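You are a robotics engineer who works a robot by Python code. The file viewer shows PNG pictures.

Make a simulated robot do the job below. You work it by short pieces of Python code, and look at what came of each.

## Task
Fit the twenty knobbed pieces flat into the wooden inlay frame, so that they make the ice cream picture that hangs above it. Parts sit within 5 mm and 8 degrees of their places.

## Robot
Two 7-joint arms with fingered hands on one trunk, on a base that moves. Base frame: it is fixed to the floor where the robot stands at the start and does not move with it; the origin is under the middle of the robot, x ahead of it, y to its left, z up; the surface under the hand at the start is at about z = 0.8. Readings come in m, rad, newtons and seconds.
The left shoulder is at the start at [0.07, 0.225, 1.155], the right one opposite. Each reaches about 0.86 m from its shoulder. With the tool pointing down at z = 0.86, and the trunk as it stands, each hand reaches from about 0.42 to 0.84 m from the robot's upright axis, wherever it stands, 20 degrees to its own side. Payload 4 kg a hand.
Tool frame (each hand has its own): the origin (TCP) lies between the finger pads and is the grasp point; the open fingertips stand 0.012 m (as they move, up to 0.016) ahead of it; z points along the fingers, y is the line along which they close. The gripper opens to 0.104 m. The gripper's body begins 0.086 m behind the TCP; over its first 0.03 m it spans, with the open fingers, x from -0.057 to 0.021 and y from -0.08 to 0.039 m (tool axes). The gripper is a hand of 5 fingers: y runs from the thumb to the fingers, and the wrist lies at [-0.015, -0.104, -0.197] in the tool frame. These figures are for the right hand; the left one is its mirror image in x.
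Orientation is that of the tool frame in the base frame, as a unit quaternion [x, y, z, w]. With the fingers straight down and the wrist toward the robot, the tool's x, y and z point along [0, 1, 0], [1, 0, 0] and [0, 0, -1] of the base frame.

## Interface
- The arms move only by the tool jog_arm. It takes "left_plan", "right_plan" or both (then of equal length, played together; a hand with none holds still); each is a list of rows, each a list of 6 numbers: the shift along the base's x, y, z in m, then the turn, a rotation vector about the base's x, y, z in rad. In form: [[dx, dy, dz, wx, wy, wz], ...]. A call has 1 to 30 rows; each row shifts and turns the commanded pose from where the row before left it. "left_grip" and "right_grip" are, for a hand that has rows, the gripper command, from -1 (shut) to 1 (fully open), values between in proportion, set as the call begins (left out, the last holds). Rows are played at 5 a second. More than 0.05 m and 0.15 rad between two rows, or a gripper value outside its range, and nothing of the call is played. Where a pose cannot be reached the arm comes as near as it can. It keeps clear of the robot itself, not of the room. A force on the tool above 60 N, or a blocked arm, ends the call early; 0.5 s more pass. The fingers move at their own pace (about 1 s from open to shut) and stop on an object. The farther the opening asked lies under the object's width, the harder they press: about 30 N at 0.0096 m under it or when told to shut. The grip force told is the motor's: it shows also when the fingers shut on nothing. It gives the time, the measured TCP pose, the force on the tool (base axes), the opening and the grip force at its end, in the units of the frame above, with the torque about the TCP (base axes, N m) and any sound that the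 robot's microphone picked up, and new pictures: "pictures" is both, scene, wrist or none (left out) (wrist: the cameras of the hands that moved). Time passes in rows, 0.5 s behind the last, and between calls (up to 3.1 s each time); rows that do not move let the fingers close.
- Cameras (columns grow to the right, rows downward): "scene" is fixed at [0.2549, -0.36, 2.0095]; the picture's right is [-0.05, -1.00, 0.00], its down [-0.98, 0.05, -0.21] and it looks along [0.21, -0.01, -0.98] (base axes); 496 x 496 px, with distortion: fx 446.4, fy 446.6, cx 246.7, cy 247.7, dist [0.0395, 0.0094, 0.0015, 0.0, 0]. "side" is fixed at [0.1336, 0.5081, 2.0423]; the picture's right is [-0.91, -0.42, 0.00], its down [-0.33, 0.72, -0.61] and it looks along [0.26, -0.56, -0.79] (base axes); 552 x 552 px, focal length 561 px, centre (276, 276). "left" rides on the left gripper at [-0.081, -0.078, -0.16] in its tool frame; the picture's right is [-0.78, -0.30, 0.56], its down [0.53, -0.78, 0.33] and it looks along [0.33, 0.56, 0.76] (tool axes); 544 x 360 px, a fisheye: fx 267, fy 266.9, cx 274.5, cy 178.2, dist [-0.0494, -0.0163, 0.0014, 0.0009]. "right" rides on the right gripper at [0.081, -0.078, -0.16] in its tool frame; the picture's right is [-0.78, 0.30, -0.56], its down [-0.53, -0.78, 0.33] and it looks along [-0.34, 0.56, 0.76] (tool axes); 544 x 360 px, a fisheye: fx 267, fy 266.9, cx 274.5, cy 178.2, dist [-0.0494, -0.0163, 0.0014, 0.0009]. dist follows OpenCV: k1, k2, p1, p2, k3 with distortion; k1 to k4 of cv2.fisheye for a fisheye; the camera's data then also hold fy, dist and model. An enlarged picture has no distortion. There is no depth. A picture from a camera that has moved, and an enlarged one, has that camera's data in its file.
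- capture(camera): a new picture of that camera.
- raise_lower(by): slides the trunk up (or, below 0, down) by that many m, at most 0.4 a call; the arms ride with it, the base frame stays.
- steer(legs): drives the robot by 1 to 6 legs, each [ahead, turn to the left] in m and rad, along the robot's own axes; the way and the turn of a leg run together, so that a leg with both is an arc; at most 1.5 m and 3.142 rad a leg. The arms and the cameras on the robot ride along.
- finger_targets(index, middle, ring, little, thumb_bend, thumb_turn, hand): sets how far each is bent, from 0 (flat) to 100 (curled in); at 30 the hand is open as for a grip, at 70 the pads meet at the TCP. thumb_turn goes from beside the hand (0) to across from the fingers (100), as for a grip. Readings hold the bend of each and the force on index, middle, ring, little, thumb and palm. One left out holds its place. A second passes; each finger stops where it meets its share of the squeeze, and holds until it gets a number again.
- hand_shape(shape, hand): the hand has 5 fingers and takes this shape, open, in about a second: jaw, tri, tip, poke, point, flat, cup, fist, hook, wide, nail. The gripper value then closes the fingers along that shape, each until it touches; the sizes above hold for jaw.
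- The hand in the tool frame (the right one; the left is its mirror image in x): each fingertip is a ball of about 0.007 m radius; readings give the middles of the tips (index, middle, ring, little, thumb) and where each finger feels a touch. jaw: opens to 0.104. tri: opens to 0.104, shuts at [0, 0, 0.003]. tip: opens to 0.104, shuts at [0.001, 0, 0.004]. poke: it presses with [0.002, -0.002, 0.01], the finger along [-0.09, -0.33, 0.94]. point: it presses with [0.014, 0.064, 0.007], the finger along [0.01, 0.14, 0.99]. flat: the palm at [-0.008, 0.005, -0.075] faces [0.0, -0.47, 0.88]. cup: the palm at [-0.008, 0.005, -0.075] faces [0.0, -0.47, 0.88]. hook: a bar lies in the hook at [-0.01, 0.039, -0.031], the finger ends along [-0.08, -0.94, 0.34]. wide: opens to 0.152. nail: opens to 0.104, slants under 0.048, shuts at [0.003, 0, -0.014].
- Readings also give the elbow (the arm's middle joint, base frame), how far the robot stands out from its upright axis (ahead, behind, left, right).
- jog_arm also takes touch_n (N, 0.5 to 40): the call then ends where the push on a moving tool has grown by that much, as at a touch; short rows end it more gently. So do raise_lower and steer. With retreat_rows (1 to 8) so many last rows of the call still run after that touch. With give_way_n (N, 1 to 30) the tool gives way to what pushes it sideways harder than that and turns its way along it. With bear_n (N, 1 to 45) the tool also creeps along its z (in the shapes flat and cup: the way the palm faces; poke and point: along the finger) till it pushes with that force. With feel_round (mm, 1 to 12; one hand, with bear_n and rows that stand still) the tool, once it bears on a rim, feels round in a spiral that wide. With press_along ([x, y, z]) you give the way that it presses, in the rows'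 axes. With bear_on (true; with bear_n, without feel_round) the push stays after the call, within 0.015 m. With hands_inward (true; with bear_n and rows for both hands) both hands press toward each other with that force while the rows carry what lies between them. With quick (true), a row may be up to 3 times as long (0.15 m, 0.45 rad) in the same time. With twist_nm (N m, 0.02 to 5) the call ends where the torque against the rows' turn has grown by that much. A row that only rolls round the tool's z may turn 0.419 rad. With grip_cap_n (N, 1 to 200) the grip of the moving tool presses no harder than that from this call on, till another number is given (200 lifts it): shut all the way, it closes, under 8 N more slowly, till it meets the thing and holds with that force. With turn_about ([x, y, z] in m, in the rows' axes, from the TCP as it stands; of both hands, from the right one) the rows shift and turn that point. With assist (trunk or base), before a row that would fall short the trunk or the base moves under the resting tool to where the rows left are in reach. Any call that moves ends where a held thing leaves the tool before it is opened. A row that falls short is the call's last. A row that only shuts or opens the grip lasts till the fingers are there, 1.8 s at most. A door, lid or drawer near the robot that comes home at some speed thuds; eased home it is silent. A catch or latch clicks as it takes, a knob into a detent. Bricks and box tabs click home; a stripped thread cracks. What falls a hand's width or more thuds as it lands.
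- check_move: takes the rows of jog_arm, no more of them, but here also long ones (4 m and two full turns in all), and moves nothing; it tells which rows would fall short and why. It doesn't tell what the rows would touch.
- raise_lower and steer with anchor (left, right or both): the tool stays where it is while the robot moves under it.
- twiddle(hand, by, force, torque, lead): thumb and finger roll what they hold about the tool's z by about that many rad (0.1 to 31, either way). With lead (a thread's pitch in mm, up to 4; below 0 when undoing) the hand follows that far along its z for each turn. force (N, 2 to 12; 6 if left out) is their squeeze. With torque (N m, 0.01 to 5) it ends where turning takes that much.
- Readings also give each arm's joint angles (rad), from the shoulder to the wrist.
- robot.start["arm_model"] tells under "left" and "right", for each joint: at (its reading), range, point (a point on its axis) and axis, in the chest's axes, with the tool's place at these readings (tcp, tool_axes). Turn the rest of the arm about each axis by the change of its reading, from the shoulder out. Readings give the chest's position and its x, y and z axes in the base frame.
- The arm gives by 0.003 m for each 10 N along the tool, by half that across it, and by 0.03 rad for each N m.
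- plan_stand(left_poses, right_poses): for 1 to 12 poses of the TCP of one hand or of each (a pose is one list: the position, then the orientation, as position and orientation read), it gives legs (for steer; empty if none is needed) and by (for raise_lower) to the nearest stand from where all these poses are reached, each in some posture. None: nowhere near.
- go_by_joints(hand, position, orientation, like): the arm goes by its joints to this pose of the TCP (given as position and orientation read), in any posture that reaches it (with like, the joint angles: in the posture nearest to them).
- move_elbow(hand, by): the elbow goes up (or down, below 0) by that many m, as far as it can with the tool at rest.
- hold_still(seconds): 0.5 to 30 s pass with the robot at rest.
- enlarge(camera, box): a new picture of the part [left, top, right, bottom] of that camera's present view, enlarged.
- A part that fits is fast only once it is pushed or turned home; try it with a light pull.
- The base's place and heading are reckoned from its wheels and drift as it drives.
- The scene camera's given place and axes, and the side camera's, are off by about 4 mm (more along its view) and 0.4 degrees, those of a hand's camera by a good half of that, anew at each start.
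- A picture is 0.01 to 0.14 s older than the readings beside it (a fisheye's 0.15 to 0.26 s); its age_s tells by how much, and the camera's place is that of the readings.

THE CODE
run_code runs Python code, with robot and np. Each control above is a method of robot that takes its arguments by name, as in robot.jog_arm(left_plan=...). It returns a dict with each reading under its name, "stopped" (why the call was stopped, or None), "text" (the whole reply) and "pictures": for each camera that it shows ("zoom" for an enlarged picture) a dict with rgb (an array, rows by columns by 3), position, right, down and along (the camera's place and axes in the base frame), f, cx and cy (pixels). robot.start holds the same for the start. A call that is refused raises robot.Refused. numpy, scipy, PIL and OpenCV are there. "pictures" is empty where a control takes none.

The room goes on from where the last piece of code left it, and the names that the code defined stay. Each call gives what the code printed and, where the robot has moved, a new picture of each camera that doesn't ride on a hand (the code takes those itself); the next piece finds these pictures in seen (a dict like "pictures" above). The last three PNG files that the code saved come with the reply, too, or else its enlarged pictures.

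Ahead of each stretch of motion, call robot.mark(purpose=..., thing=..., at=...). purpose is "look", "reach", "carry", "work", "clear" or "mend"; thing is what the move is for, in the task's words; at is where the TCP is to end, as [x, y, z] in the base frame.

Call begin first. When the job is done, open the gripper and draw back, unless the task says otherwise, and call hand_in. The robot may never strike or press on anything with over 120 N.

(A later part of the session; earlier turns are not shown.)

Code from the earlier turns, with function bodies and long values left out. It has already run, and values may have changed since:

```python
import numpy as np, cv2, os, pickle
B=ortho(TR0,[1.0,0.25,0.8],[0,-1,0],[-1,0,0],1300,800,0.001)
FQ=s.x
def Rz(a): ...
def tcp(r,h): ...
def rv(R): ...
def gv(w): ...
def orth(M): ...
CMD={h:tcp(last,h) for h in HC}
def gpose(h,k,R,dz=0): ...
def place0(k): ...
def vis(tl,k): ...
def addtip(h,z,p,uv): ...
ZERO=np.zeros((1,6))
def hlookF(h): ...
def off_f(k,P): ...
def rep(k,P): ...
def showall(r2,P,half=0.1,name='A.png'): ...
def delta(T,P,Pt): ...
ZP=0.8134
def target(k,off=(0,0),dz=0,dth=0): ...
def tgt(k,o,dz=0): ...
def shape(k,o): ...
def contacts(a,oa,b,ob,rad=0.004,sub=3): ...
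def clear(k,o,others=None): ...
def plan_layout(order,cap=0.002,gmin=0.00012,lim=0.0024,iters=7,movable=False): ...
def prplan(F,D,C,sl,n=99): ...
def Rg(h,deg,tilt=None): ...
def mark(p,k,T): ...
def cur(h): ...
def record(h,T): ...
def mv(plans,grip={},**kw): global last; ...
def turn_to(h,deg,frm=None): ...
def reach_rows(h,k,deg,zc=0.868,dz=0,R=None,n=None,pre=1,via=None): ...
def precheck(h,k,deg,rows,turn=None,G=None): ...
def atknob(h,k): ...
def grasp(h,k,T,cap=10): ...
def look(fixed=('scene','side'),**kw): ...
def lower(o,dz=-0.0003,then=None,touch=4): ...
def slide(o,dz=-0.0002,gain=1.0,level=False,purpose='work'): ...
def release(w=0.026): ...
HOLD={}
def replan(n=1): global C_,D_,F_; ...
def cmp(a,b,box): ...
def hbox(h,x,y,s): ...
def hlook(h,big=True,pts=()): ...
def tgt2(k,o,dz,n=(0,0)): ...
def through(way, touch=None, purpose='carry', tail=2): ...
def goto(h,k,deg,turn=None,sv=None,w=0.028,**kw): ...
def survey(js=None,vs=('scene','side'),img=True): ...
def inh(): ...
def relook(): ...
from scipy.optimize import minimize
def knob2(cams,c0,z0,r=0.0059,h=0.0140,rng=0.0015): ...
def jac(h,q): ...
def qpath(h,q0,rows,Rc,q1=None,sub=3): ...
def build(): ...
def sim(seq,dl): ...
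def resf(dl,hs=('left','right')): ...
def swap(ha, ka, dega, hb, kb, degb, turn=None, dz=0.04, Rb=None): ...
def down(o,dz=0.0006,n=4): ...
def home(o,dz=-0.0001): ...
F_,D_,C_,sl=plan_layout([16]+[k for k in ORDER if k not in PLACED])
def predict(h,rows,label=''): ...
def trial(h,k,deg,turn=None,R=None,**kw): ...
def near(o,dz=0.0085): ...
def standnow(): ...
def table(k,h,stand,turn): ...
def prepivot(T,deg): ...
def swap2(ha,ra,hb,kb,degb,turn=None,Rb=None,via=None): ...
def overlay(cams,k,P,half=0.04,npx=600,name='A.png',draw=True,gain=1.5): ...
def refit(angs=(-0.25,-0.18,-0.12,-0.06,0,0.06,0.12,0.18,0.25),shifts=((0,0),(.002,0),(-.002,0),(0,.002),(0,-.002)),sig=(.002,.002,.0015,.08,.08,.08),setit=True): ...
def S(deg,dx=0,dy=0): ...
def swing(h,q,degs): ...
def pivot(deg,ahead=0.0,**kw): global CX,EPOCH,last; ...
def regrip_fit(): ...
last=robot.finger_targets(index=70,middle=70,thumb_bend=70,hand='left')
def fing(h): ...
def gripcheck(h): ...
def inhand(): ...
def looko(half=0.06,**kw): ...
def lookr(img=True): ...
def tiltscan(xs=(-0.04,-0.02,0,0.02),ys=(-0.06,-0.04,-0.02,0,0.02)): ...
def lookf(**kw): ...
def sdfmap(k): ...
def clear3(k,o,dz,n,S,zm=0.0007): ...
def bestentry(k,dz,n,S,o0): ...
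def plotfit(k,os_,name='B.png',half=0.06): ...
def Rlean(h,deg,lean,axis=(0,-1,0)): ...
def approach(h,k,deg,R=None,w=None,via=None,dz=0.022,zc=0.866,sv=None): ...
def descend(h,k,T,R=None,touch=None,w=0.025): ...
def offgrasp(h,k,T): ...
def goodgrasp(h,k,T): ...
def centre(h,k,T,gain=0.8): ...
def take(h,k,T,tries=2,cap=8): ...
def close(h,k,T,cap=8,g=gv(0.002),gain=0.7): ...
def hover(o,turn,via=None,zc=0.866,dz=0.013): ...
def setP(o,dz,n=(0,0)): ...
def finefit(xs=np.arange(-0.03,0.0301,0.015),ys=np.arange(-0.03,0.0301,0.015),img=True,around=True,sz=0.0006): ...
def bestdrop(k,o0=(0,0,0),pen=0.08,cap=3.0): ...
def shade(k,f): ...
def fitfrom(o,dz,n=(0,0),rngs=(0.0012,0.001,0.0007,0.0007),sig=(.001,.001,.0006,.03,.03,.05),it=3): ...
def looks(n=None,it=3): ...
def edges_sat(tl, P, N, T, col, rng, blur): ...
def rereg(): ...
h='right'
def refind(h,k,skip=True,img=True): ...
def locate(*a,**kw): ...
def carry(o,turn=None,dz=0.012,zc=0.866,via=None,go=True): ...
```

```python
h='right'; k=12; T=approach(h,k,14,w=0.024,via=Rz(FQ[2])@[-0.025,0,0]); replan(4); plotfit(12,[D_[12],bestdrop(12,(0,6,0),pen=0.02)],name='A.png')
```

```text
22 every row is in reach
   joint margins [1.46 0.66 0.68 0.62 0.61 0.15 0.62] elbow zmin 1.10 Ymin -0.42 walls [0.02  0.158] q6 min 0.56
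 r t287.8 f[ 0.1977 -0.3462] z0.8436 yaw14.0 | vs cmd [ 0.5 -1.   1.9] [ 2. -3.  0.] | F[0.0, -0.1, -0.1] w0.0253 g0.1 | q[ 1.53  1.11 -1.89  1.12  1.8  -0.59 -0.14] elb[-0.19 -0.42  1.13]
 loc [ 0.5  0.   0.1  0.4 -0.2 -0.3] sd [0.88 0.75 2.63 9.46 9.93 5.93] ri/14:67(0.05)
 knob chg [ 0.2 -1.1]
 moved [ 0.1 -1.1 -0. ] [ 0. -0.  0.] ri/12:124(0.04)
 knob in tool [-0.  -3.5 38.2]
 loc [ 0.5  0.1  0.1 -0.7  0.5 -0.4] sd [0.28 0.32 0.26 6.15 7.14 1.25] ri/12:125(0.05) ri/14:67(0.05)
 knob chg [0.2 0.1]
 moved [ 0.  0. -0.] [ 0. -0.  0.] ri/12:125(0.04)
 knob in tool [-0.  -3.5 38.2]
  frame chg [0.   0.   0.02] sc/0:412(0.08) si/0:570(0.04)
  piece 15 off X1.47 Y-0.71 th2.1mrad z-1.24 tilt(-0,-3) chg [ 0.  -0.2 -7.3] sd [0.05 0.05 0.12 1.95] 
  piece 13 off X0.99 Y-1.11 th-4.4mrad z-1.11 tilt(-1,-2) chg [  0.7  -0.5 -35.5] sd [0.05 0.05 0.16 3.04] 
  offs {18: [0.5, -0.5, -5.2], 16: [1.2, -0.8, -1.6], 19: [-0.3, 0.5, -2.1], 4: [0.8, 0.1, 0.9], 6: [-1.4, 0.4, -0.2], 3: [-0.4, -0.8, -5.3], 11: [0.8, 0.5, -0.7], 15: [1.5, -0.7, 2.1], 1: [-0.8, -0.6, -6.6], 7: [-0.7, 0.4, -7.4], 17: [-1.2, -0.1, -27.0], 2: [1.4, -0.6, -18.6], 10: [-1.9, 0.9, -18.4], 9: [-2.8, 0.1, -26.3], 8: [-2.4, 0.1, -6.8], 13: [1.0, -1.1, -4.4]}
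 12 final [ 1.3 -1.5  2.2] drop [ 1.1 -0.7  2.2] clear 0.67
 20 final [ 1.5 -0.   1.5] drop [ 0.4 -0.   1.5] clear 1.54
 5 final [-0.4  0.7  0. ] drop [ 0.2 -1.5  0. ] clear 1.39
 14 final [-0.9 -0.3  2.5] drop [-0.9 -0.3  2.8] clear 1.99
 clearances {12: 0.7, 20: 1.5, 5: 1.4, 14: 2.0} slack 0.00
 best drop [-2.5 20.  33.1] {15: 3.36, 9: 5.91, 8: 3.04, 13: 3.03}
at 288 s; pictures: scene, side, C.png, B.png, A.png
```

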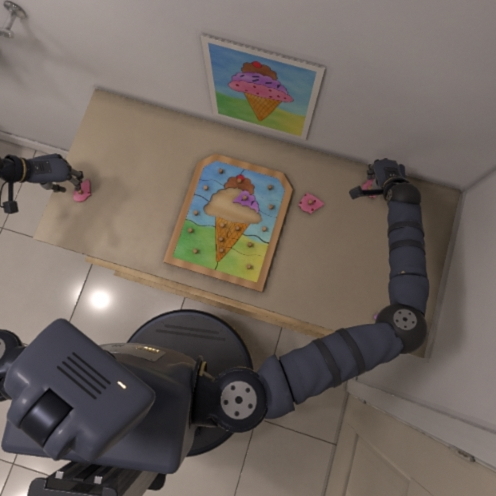

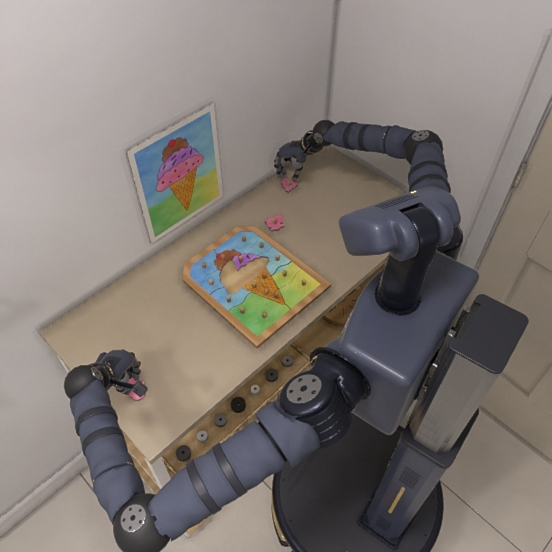

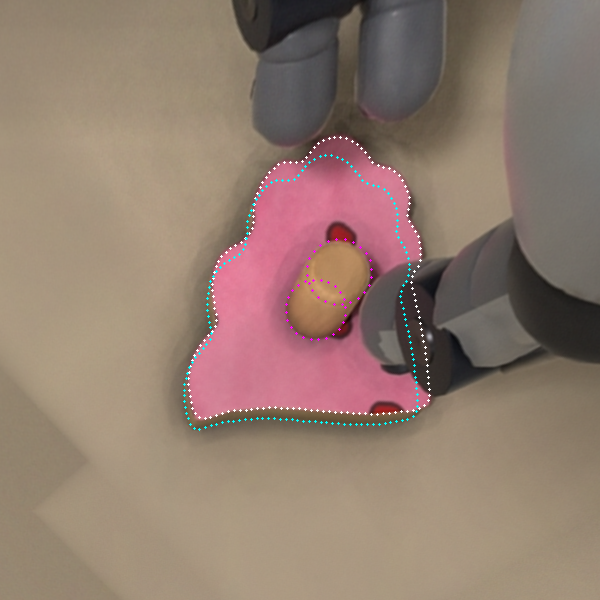

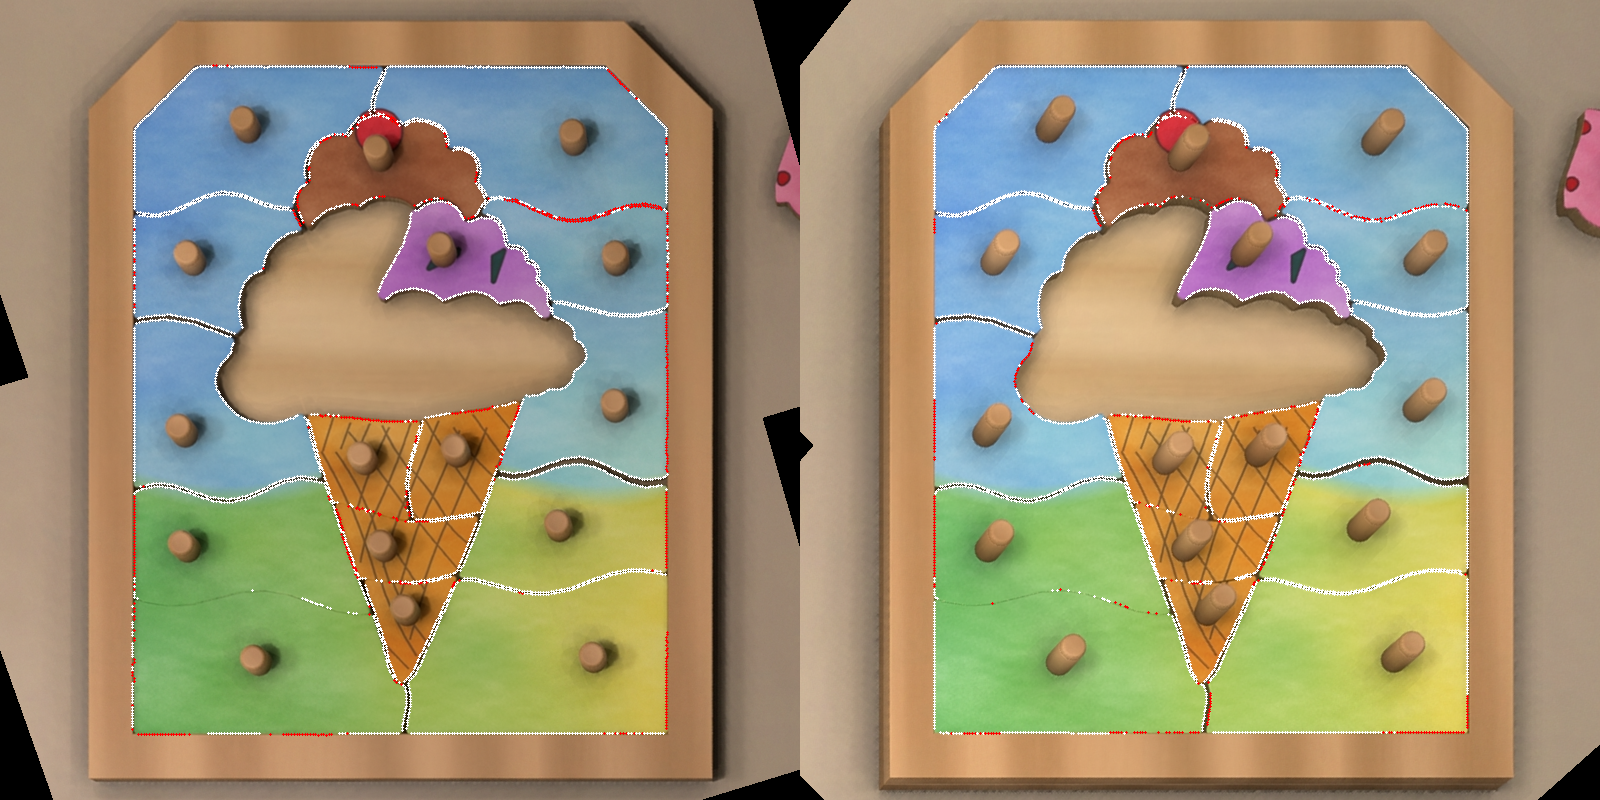

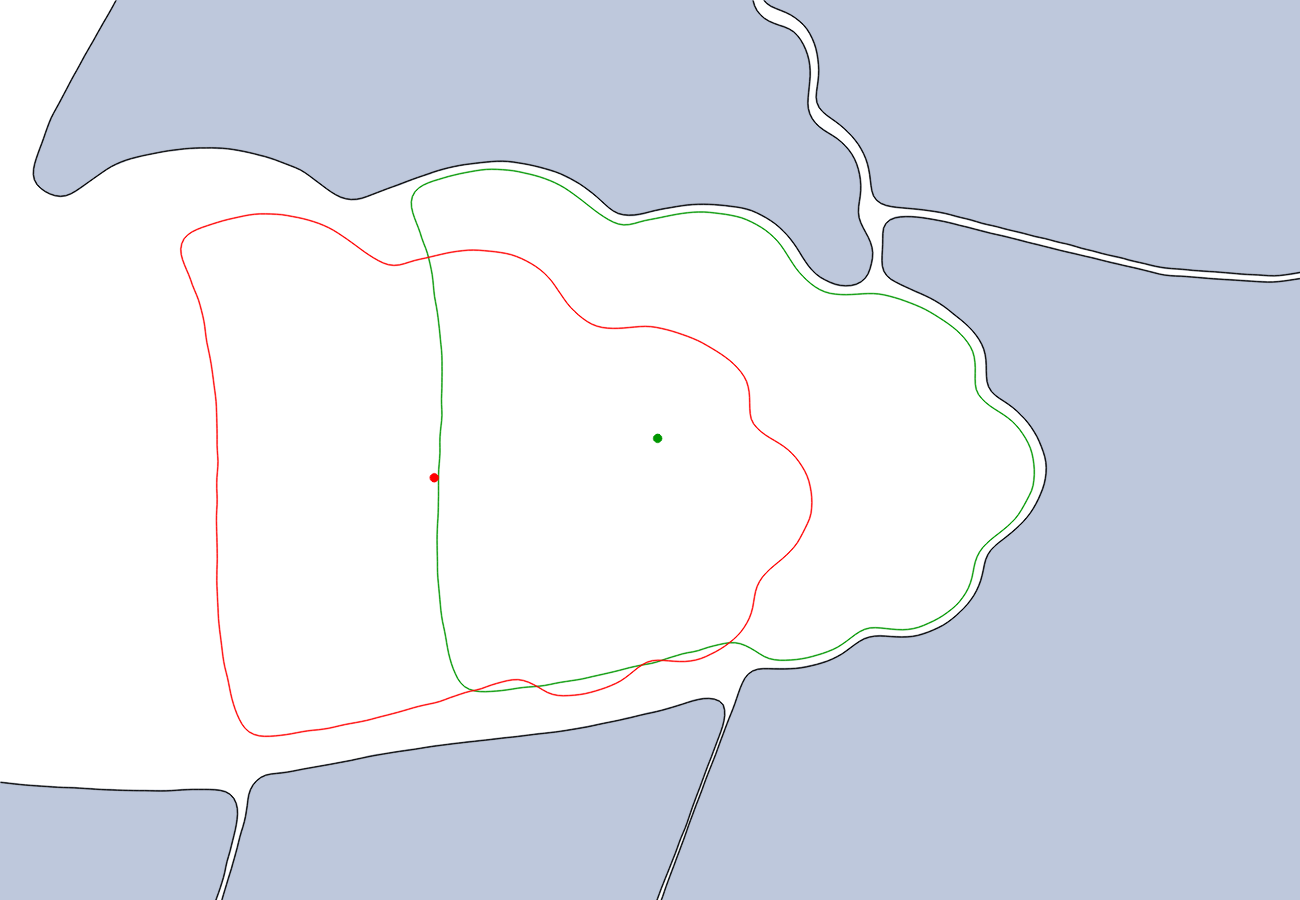

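```python
S12=sdfmap(12); x=np.array([-2.5,1.0]); COR={}
for Y in(20,17,14,12,10,8,6,4,3,2,1,0,-0.7):
    f=lambda q:-clear3(12,[q[0]*1e-3,Y*1e-3,q[1]*0.02],0,(0,0),S12)[0]*1e3+0.04*abs(q[1])
    s=min((minimize(f,x,method='Nelder-Mead',options=dict(xatol=0.02,fatol=0.003,initial_simplex=x+np.random.randn(3,2))) for _ in range(4)),key=lambda s:s.fun); x=s.x
    xs=np.arange(-7,4,0.1); c0=np.array([clear3(12,[a*1e-3,Y*1e-3,0],0,(0,0),S12)[0] for a in xs]); g=xs[c0>0]
    print(Y,'best X %.1f th %.0f clear %.2f'%(x[0],x[1]*20,-s.fun),'| th=0: X range',(round(g.min(),1),round(g.max(),1)) if len(g) else None)
T=descend(h,k,T); print(np.round(offgrasp(h,k,T)*1e3,1))
```

```text
20 best X -2.3 th 55 clear 3.11 | th=0: X range (np.float64(-5.2), np.float64(0.1))
17 best X -2.2 th 76 clear 2.27 | th=0: X range (np.float64(-3.9), np.float64(-1.1))
14 best X -2.1 th 80 clear 1.69 | th=0: X range (np.float64(-2.6), np.float64(-1.7))
12 best X -2.3 th 64 clear 1.47 | th=0: X range (np.float64(-2.3), np.float64(-1.8))
10 best X -1.6 th 93 clear 1.25 | th=0: X range (np.float64(-2.3), np.float64(-1.5))
8 best X -0.9 th 120 clear 1.13 | th=0: X range (np.float64(-1.5), np.float64(-1.2))
6 best X -0.6 th 125 clear 0.78 | th=0: X range None
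4 best X -0.1 th 83 clear 0.48 | th=0: X range None
3 best X 0.2 th 61 clear 0.45 | th=0: X range None
2 best X 0.5 th 40 clear 0.48 | th=0: X range (np.float64(0.7), np.float64(0.9))
1 best X 0.7 th 30 clear 0.55 | th=0: X range (np.float64(0.7), np.float64(1.2))
0 best X 0.9 th 18 clear 0.67 | th=0: X range (np.float64(0.7), np.float64(1.6))
-0.7 best X 1.1 th 4 clear 0.63 | th=0: X range (np.float64(0.6), np.float64(1.6))
 descend [ -2.6   0.3 -24.    0.    0.    0. ]
 r t288.9 f[ 0.1953 -0.3467] z0.8181 yaw14.0 | vs cmd [ 0.6 -0.7 -0.1] [ 1. -2.  0.] | F[-0.2, -0.4, 0.6] w0.0253 g0.1 | q[ 1.46  1.09 -1.87  1.1   1.82 -0.54 -0.16] elb[-0.19 -0.41  1.13]
  F [0.6, 0.0, 0.0, 0.0, 0.1, 0.0] w 0.0253 g 0.1 tips [[8.3, 19.1, 4.7], [-9.5, 19.7, 4.2], [0.2, -20.1, 3.1]] touch [[7.1, 19.6, 11.9], None, None]
 loc [ 0.5 -0.1  0.3  0.5 -0.2 -0.9] sd [0.88 0.71 2.65 9.59 9.96 6.16] ri/14:57(0.04)
 knob chg [-0.2  1.2]
 moved [-0.2  1.1  0. ] [0. 0. 9.] ri/12:52(0.22)
 knob in tool [ 1.  -0.5 11.5]
 loc [ 0.4  0.2  0.2 -4.9 -2.1 -3. ] sd [0.19 0.21 0.36 6.8  9.26 1.77] ri/12:64(0.12) ri/14:57(0.04)
 knob chg [-0.2  0.3]
 moved [-0.1  0.2  0. ] [ 0.  0. -4.] ri/12:61(0.21)
 knob in tool [ 1.  -0.5 11.5]
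[ 1.   0.  -2.8]
at 289 s; pictures: scene, side, C.png
```

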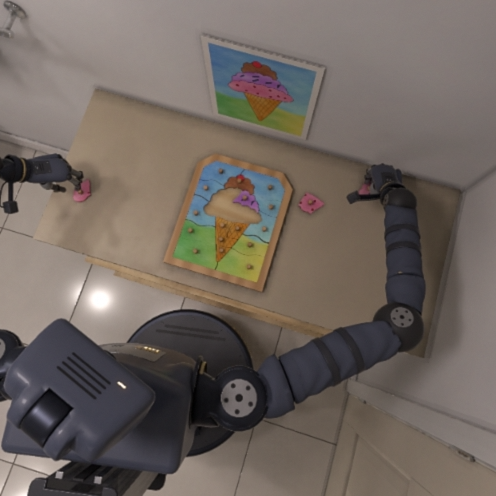

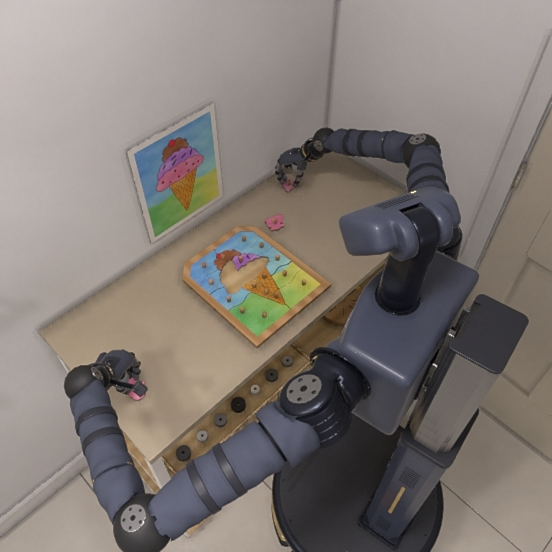

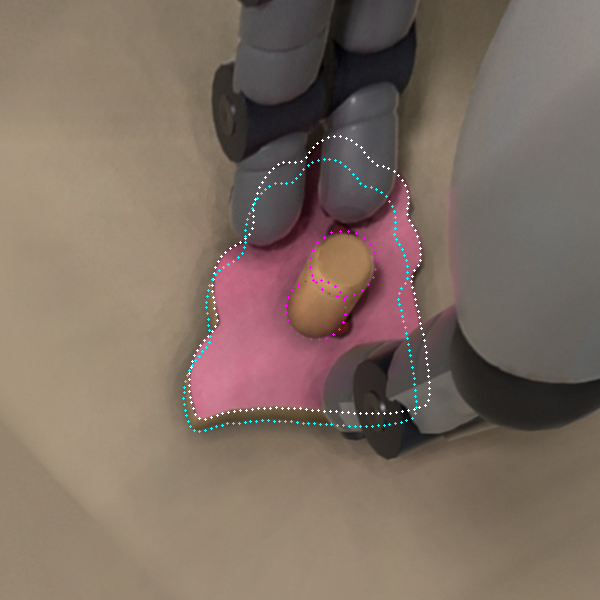

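```python
def resid(h): return B[0]@(tcp(last,h)[1]-CMD[h][1])/0.75
def descend(h,k,T,R=None,touch=None,w=0.025):
    G=gpose(h,k,T[0] if R is None else R); d=np.r_[G[1]-T[1]+0.65*resid(h),rv(G[0]@T[0].T)]; lat=d*[1,1,0,1,1,1]; dn=d*[0,0,1,0,0,0]; print(' descend',np.round(d*1e3,1))
    rows=np.array([lat*0.7+dn*0.25,lat*0.3+dn*0.45,dn*0.3])
    mark('reach',k,G); mv({h:np.vstack([rows,ZERO,ZERO])},{h:gv(w)},**({} if touch is None else dict(touch_n=touch))); fing(h)
    return refind(h,k)
T=centre(h,k,T,gain=0.95); print(np.round(offgrasp(h,k,T)*1e3,1))
```

```text
r t289.6 f[ 0.1942 -0.3447] z0.8194 yaw14.0 | vs cmd [ 0.   0.7 -1.5] [ 2. -0.  0.] | F[-0.7, -0.7, -0.1] w0.0265 g0.0 | q[ 1.47  1.1  -1.87  1.11  1.81 -0.54 -0.15] elb[-0.19 -0.41  1.13]
  F [0.0, 0.0, 0.0, 0.0, 0.0, 0.0] w 0.0265 g 0.0 tips [[8.7, 20.7, 3.8], [-9.5, 19.7, 4.2], [0.2, -20.1, 3.1]] touch [None, None, None]
 loc [ 2.3 -1.8 -0.1 -0.4 -0.4 -2.2] sd [0.85 0.69 2.61 9.52 9.95 6.16] ri/14:59(0.03)
 knob chg [ 0.6 -1.3]
 moved [ 0.6 -1.3 -0. ] [ 0.  0. -2.] ri/12:78(0.06)
 knob in tool [-0.2  0.1 14.8]
 loc [ 2.3 -1.7  0.  -2.8 -0.8 -2.7] sd [0.18 0.21 0.26 6.05 8.71 1.48] ri/12:77(0.05) ri/14:59(0.03)
 knob chg [0.  0.1]
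 moved [-0.  0.  0.] [ 0. -0. -1.] ri/12:77(0.05)
 knob in tool [-0.3  0.1 14.9]
[-0.3  0.6  0.6]
at 290 s; pictures: scene, side, C.png
```

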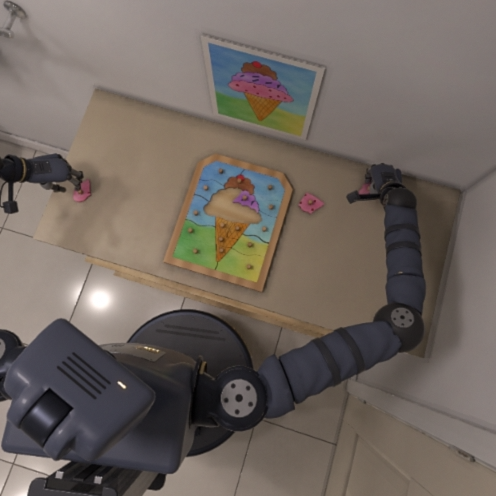

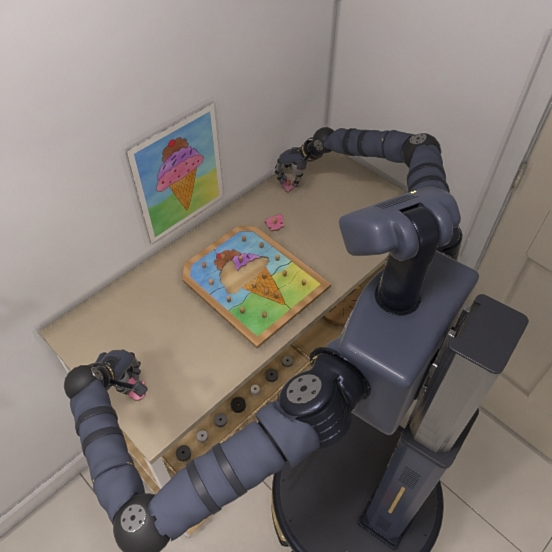

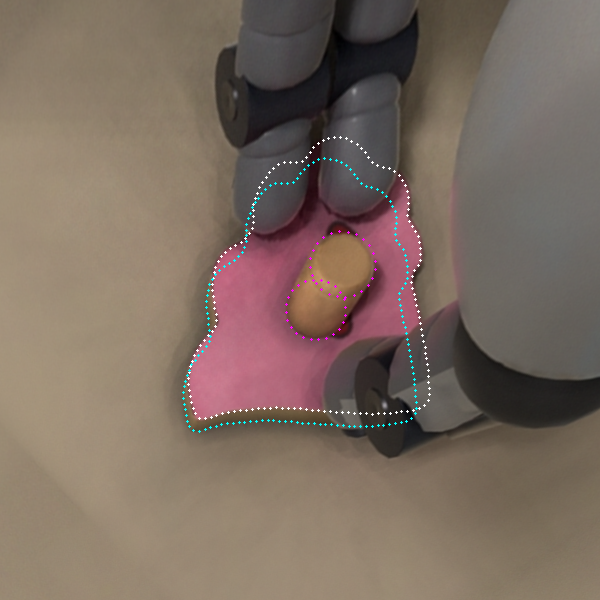

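```python
o12=np.array([-0.0024,0.0205,0.05]); print(clear(12,o12))
if close(h,k,T): hover(o12,-87.5+3,via=Rz(FQ[2])@[-0.015,0,0])
```

```text
{15: 3.99, 9: 5.71, 8: 3.28, 13: 3.47}
 r t292.3 f[ 0.1937 -0.3465] z0.8212 yaw14.0 | vs cmd [-1.  -0.9  1.1] [ 0. -2.  0.] | F[0.5, -0.3, 0.3] w0.0028 g5.2 | q[ 1.47  1.1  -1.87  1.11  1.81 -0.54 -0.16] elb[-0.2  -0.41  1.13]
  F [4.3, 3.2, 0.1, 0.0, 4.5, 0.0] w 0.0028 g 5.2 tips [[9.7, 7.2, 3.9], [-9.2, 4.9, 4.2], [-0.2, -11.6, 3.0]] touch [[5.1, 4.3, 3.8], [-4.7, 2.6, 4.5], [0.4, -5.8, 2.9]]
  knob by tips [0.9 0.3] res [0.2 0.1 0.2] angles [ 38. 156. -95.]
 loc [ 0.1  0.6  0.2  0.5  0.1 -0.5] sd [0.28 0.19 0.48 1.96 2.   1.67] ri/14:60(0.06)
 knob chg [-0.2  1.4]
 moved [-0.2  1.2  0. ] [-0.  0. -6.] ri/12:67(0.04)
in hand [ 0.2 -0.3 14.6] [    2.    17. -1000.] [[0.0097, 0.0072, 0.0039], [-0.0092, 0.0049, 0.0042], [-0.0002, -0.0116, 0.003]]
16 every row is in reach {} 0.131
 r t296.0 f[ 0.0181 -0.0258] z0.8433 yaw-70.5 | vs cmd [0.8 0.4 1.9] [-5. -0. -1.] | F[0.2, -0.8, -0.5] w0.0035 g5.3 | q[ 1.63  0.37 -1.99  1.7   1.3  -1.79  2.74] elb[-0.08 -0.21  1.16]
  F [3.9, 2.2, 0.0, 0.0, 4.3, 0.0] w 0.0035 g 5.3 tips [[9.7, 7.2, 3.9], [-9.2, 4.9, 4.2], [-0.9, -12.2, 2.1]] touch [[6.7, 4.2, 4.4], [-5.0, 2.2, 3.2], [1.4, -5.8, 2.9]]
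 loc [ 1.1 -0.9  0.3  0.3 -2.4 -1.6] sd [0.05 0.05 0.06 0.7  0.87 0.34] ri/1:63(0.22) ri/2:123(0.21) ri/3:53(0.14) ri/4:158(0.05) ri/6:83(0.06) ri/7:126(0.11) ri/8:58(0.11) ri/9:110(0.16) ri/10:97(0.12) ri/11:127(0.08) ri/13:168(0.09) ri/14:95(0.17) ri/15:45(0.10) ri/16:154(0.15) ri/17:45(0.15) ri/18:244(0.08) ri/19:14(0.13) ri/0:90(0.08)
 held [ 0.07  0.9  -0.    3.54  8.34 23.36] sd [ 0.19  0.26  0.39 21.79 17.58 12.78] ri/12:51(0.11) si/12:47(0.19)
 tool err [-0.63 -0.27  1.49] [ 1.2 -4.4 -1.3]
piece 12 off X-3.20 Y21.11 th72.1mrad z13.49 tilt(-1,12) clear {15: 4.02, 9: 4.63, 8: 2.25, 13: 4.89}
99 -0.14 (0, 0) piece 12 off X-3.15 Y21.21 th78.2mrad z13.85 tilt(2,30) ri/12:48(0.09) si/12:54(0.14) [ 0.2  0.3  0.5 29.8 22.4 12.7]
93 -0.07 (0, 0) piece 12 off X-3.11 Y21.19 th82.9mrad z13.94 tilt(-1,30) ri/12:52(0.13) si/12:56(0.16) [ 0.2  0.3  0.4 26.7 20.4 12.2]
92 0 (0, 0) piece 12 off X-3.10 Y21.21 th91.5mrad z14.04 tilt(-3,21) ri/12:57(0.14) si/12:47(0.25) [ 0.2  0.3  0.4 28.4 20.3 13.6]
87 0.07 (0, 0) piece 12 off X-3.10 Y21.29 th99.3mrad z14.14 tilt(-3,15) ri/12:54(0.14) si/12:50(0.24) [ 0.2  0.3  0.4 29.1 19.7 12.9]
83 0.14 (0, 0) piece 12 off X-3.09 Y21.31 th104.0mrad z14.20 tilt(-3,12) ri/12:51(0.13) si/12:41(0.27) [ 0.2  0.3  0.4 28.  19.  12.3]
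{15: 4.19, 9: 4.61, 8: 2.21, 13: 5.01}
 fine piece 12 off X-3.07 Y21.10 th86.8mrad z14.05 tilt(-1,49) best 88 sd [13.7 16.9  0.1  0.1  4.   0.1] {15: 4.3, 9: 4.71, 8: 2.15, 13: 5.06}
in hand [ 0.4 -1.2 14. ] [   22.   -14. -1000.] [[0.0097, 0.0072, 0.0039], [-0.0092, 0.0049, 0.0042], [-0.0009, -0.0122, 0.0021]]
at 296 s; pictures: scene, side, C.png, A.png
```

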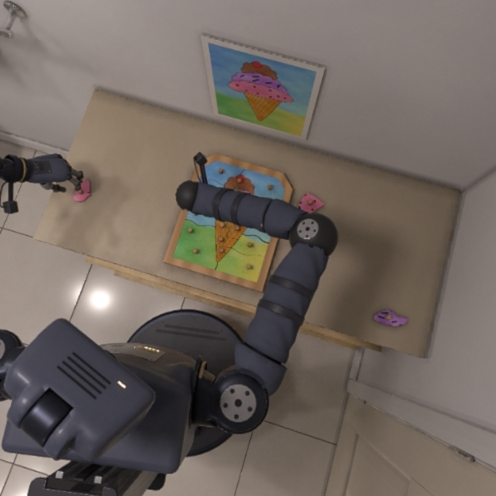

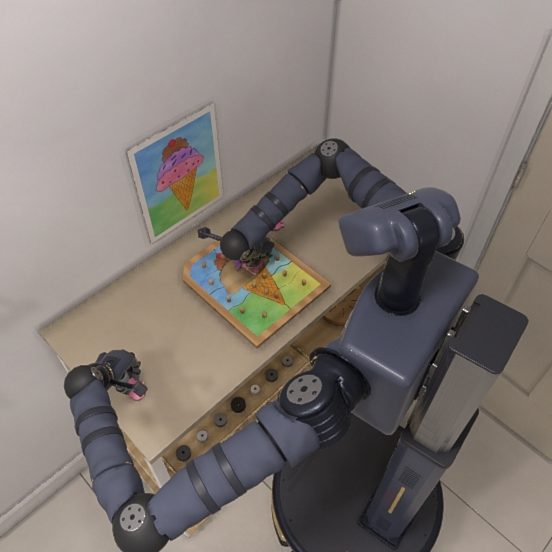

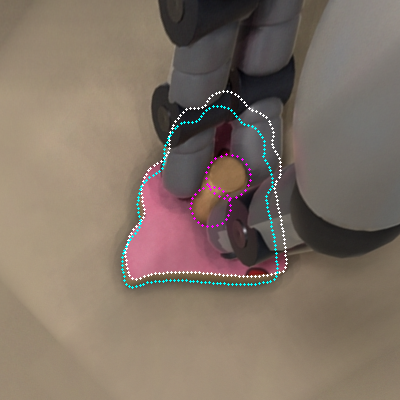

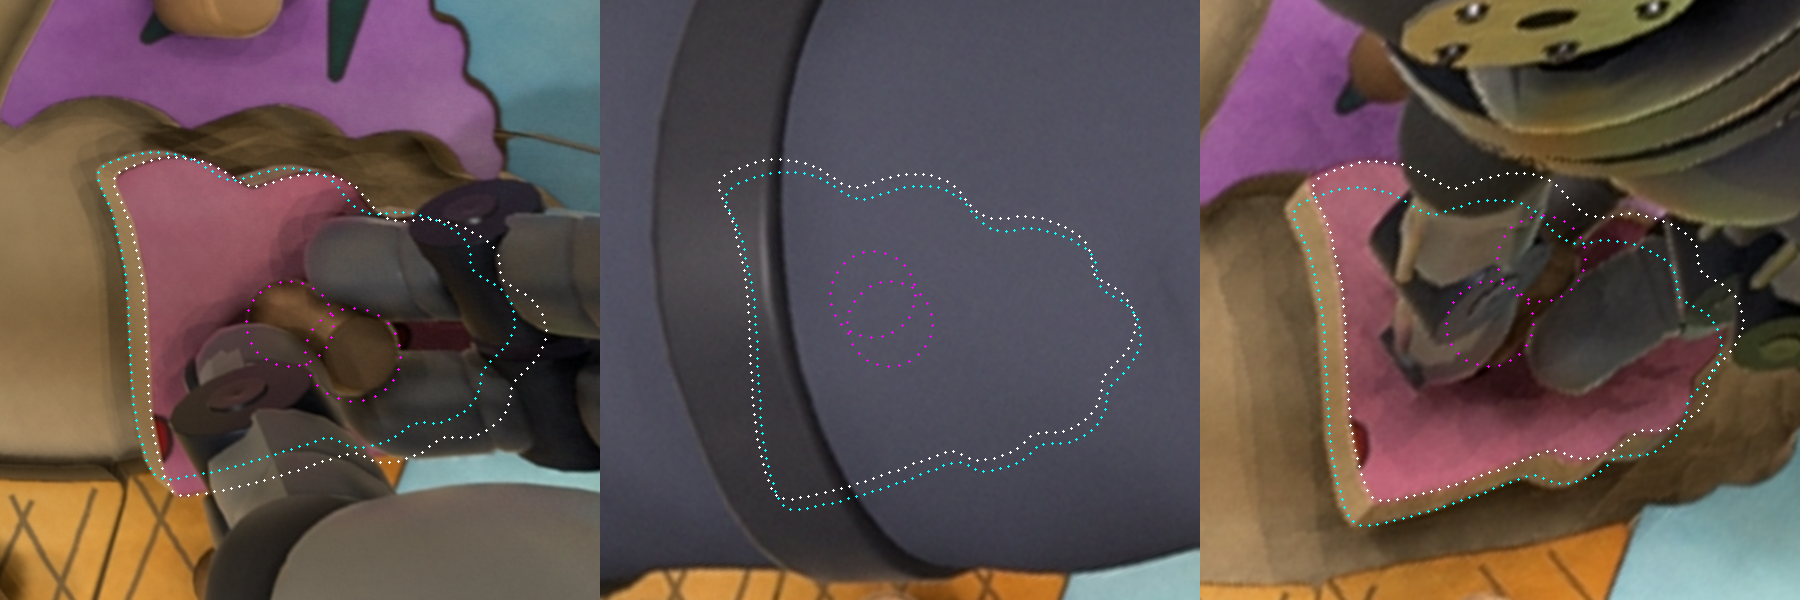

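```python
setP((-0.0031,0.0212,0.082),0.0148,(0.0,0.025))
through([(tgt2(12,(-0.0022,0.020,0.055),0.0018),4,'v')],touch=5); lookf()
```

```text
r t297.4 f[ 0.0189 -0.0287] z0.8287 yaw-72.0 | vs cmd [ 0.1 -1.  -0.1] [-1.  2.  0.] | F[-0.2, 0.1, 0.0] w0.0035 g5.3 | q[ 1.6   0.39 -1.99  1.69  1.29 -1.76  2.76] elb[-0.08 -0.21  1.15]
 loc [ 0.2 -0.4  0.5 -1.2 -1.6  0.6] sd [0.04 0.04 0.06 0.66 0.88 0.36] ri/1:63(0.15) ri/2:128(0.17) ri/3:47(0.18) ri/4:149(0.06) ri/6:75(0.07) ri/7:106(0.10) ri/8:72(0.10) ri/9:118(0.16) ri/10:85(0.17) ri/11:117(0.07) ri/13:173(0.11) ri/14:98(0.10) ri/15:51(0.13) ri/16:138(0.13) ri/17:15(0.06) ri/18:275(0.08) ri/19:0(0.47) ri/0:83(0.09)
 held [ 0.04 -0.26  0.29  1.06 10.09 21.36] sd [ 0.12  0.16  0.25 13.66 10.24  7.63] ri/12:62(0.10) si/12:87(0.05)
 tool err [ 0.08 -0.93 -1.53] [2.1 4.7 2.3]
piece 12 off X-2.07 Y18.88 th78.7mrad z-0.44 tilt(15,1) clear {15: 3.79, 8: 2.88, 13: 3.03}
 fine piece 12 off X-2.08 Y18.91 th81.7mrad z-0.29 tilt(12,2) best 131 sd [ 9.  10.1  0.   0.1  3.5  0.1] {15: 3.84, 8: 2.83, 13: 3.11}
in hand [ 0.5 -1.1 13.9] [   23.     8. -1000.] [[0.0097, 0.0072, 0.0039], [-0.0092, 0.0049, 0.0042], [-0.0009, -0.0122, 0.0021]]
at 297 s; pictures: scene, side, A.png
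```

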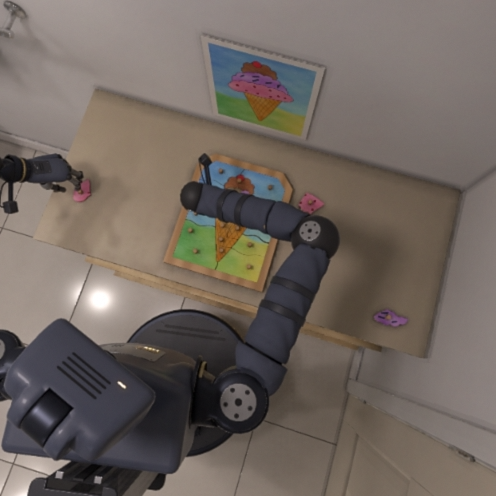

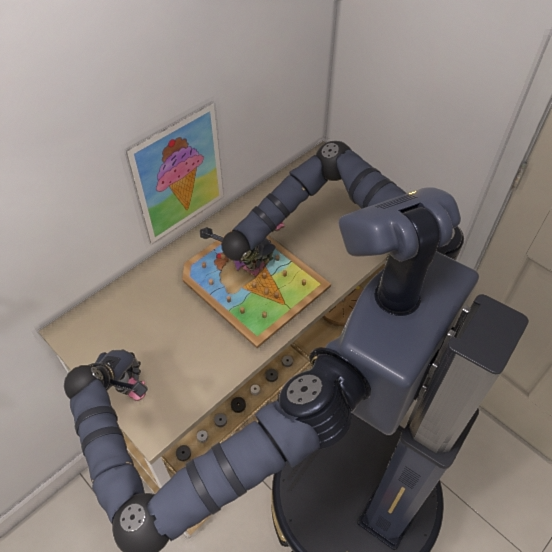

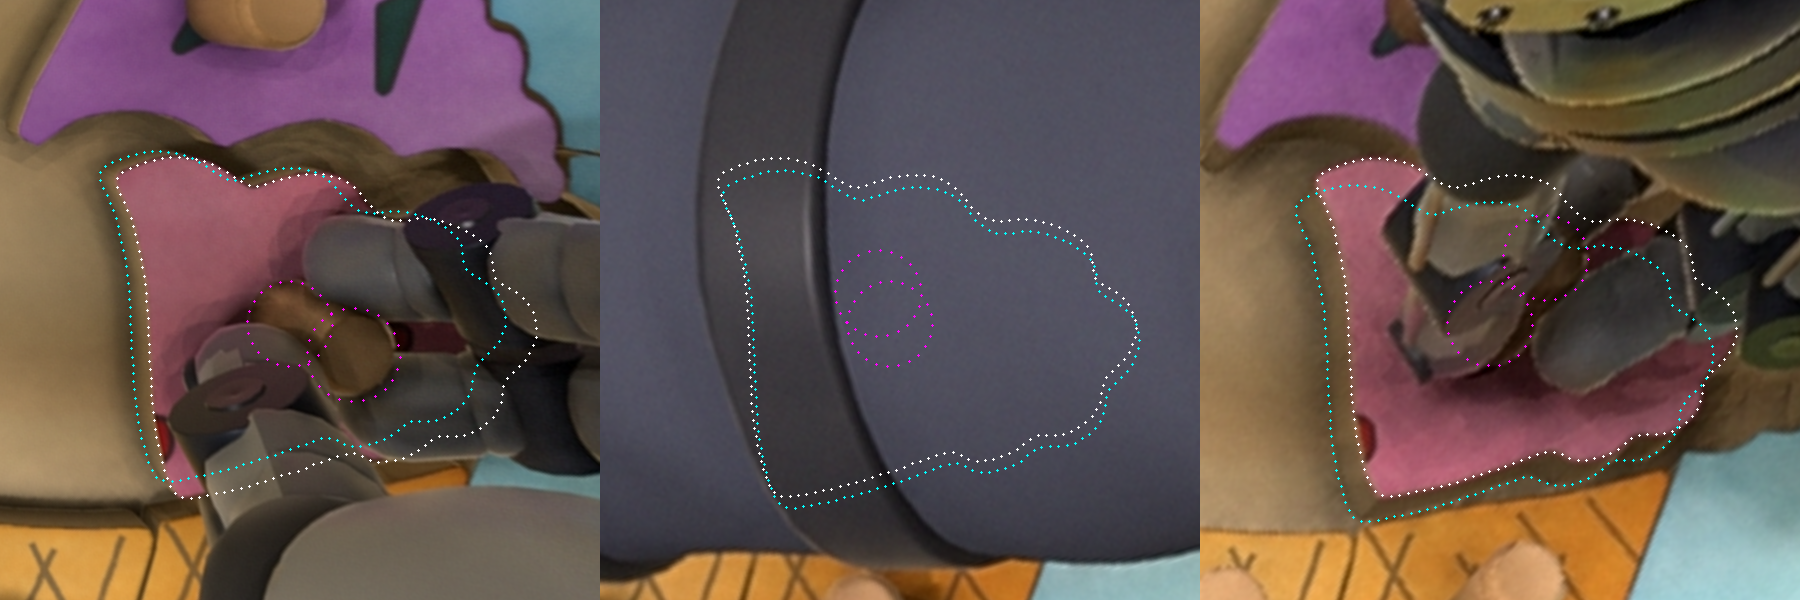

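```python
way=[(-0.0022,0.0150,0.082),(-0.0019,0.0110,0.09),(-0.0012,0.0075,0.1),(-0.0005,0.0048,0.088),(0.0001,0.0026,0.055)]
print([round(clear3(12,o,0,(0,0),S12)[0]*1e3,2) for o in way])
through([(tgt2(12,o,0.0007),1,'l') for o in way],touch=3.5,purpose='work'); lookf(); fing(h)
```

```text
[np.float64(1.95), np.float64(1.37), np.float64(0.76), np.float64(0.47), np.float64(0.37)]
 r t299.0 f[ 0.0212 -0.0446] z0.8279 yaw-73.4 | vs cmd [ 0.5 -0.5 -0.9] [ 1. -1.  3.] | F[1.1, 0.3, 0.1] w0.0036 g4.9 | q[ 1.6   0.43 -1.99  1.71  1.27 -1.76  2.77] elb[-0.08 -0.23  1.15]
 loc [ 0.3  2.1 -0.1  0.8 -2.6  2.2] sd [0.05 0.05 0.07 0.82 1.01 0.41] ri/1:73(0.20) ri/2:134(0.17) ri/3:43(0.13) ri/4:123(0.10) ri/6:51(0.21) ri/7:43(0.03) ri/8:79(0.16) ri/9:118(0.18) ri/10:79(0.17) ri/11:84(0.05) ri/13:153(0.07) ri/14:96(0.19) ri/15:21(0.03) ri/16:149(0.11) ri/17:21(0.06) ri/18:277(0.08) ri/0:103(0.10)
 held [-0.11 -0.03  0.17 15.57  2.66 -0.7 ] sd [ 0.18  0.22  0.29 16.99 13.21  9.63] ri/12:48(0.23) si/12:87(0.10)
 tool err [0.11 1.48 0.35] [ 3.  -0.1  3.8]
piece 12 off X0.11 Y4.06 th58.1mrad z0.22 tilt(8,-17) clear {15: 0.63, 8: 2.97, 13: 0.55}
 fine piece 12 off X0.10 Y4.12 th58.0mrad z0.28 tilt(8,-21) best 106 sd [11.3 12.   0.1  0.1  5.7  0.1] {15: 0.63, 8: 2.97, 13: 0.56}
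in hand [ 0.4 -1.1 13.6] [  25.   28. -999.] [[0.0097, 0.0072, 0.0039], [-0.0092, 0.0049, 0.0042], [-0.0009, -0.0122, 0.0021]]
  F [4.6, 2.4, 0.1, 0.0, 4.6, 0.0] w 0.0036 g 4.9 tips [[9.7, 7.2, 3.9], [-9.2, 4.9, 4.2], [-0.9, -12.2, 2.1]] touch [[5.0, 3.9, 4.2], [-5.4, 2.6, 3.9], [0.8, -6.2, 2.5]]
at 299 s; pictures: scene, side, A.png
```

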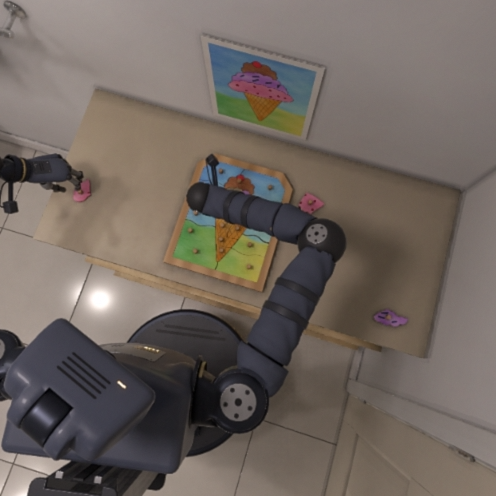

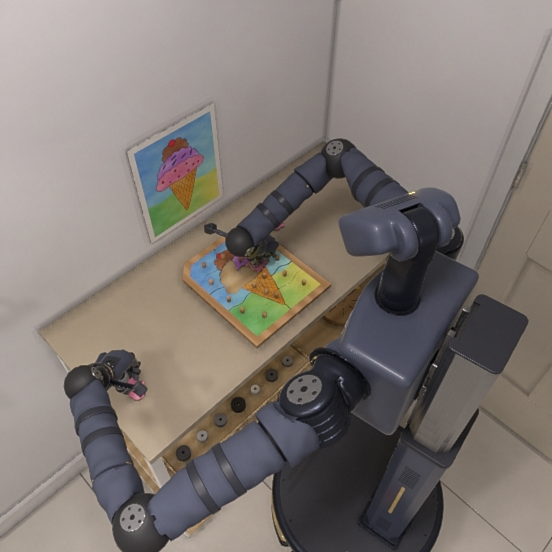

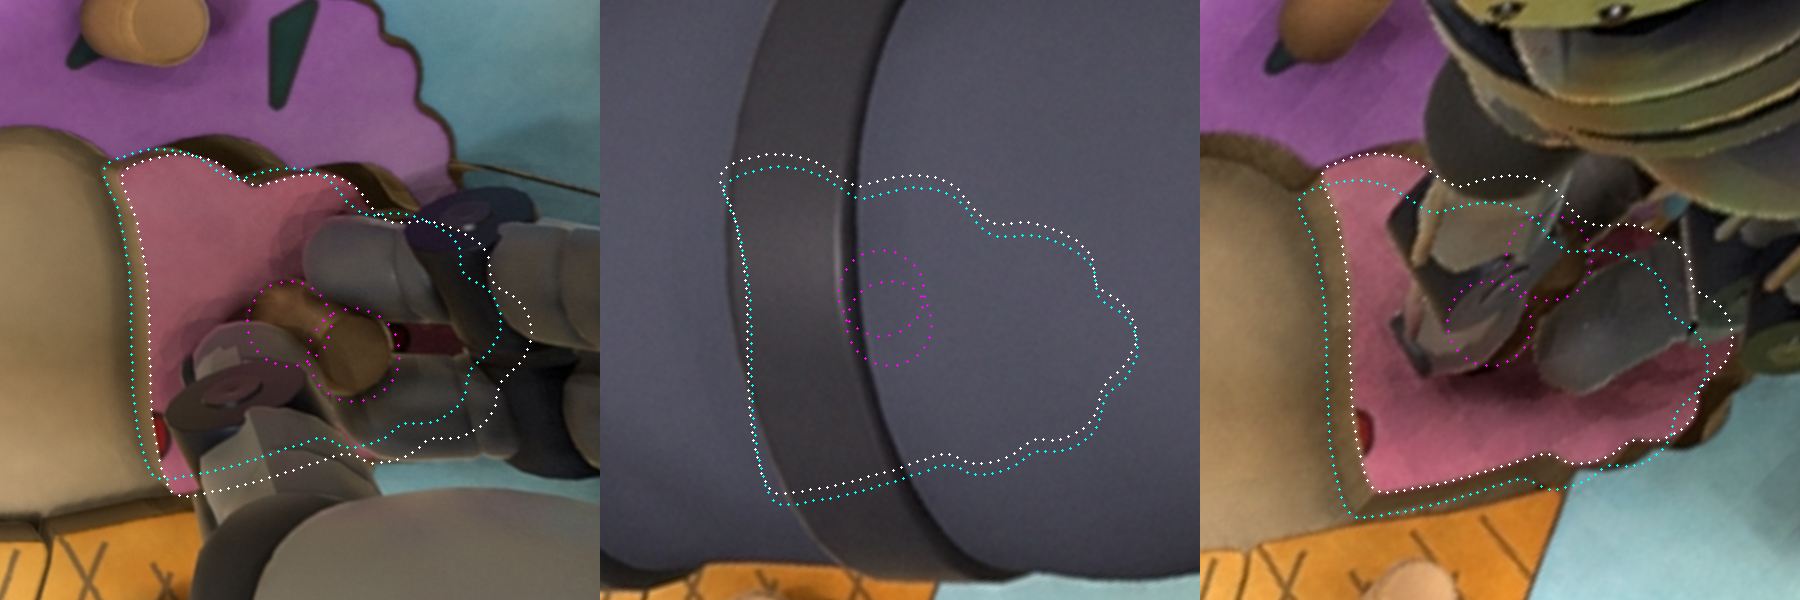

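```python
P=HOLD['P']; setP(off_f(12,P),P[1][2]-ZP,(0.004,-0.01))
way=[(0.0003,0.0021,0.042),(0.0007,0.0003,0.02),(0.0010,-0.0011,0.005)]
through([(tgt2(12,o,0.0007),1,'l') for o in way],purpose='work',grip_cap_n=2.5); lookf(); fing(h)
```

```text
r t300.5 f[ 0.0221 -0.0496] z0.8288 yaw-76.5 | vs cmd [ 0.5 -0.4  0.8] [1. 1. 1.] | F[-0.3, 1.3, 1.3] w0.0033 g2.8 | q[ 1.59  0.43 -1.99  1.69  1.29 -1.78  2.8 ] elb[-0.08 -0.23  1.15]
 loc [ 0.9  0.3 -0.1  1.2 -2.6 -0.1] sd [0.06 0.05 0.07 0.91 1.17 0.44] ri/1:72(0.18) ri/2:135(0.18) ri/3:42(0.14) ri/4:108(0.13) ri/6:25(0.23) ri/7:29(0.05) ri/8:81(0.17) ri/9:113(0.18) ri/10:61(0.18) ri/11:71(0.06) ri/13:38(0.46) ri/14:98(0.17) ri/15:9(0.46) ri/16:183(0.11) ri/17:2(0.20) ri/18:257(0.08) ri/0:86(0.10)
 held [  0.59   0.51  -0.28  -3.21  -1.8  -40.33] sd [ 0.14  0.18  0.25 15.52 14.33  7.86] ri/12:66(0.09) si/12:86(0.10)
 tool err [-0.13 -0.19  0.06] [-2.7  0.3 -0.6]
piece 12 off X1.25 Y-0.65 th-35.9mrad z-0.53 tilt(-2,5) clear {15: -0.06, 8: 4.58, 13: 0.03}
 fine piece 12 off X1.24 Y-0.61 th-40.4mrad z-0.55 tilt(-3,4) best 128 sd [13.9 11.6  0.1  0.1  4.3  0.1] {15: -0.18, 8: 4.58, 13: -0.03}
in hand [ 0.9 -1.7 13.9] [   22.    14. -1000.] [[0.0097, 0.0072, 0.0039], [-0.0082, 0.0051, 0.0038], [-0.0006, -0.0117, 0.0027]]
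  F [3.6, 2.7, 0.0, 0.0, 3.1, 0.0] w 0.0033 g 2.8 tips [[9.7, 7.2, 3.9], [-8.2, 5.1, 3.8], [-0.6, -11.7, 2.7]] touch [[5.1, 4.0, 4.4], [-3.6, 3.2, 3.4], [0.7, -5.3, 2.8]]
at 300 s; pictures: scene, side, A.png
```

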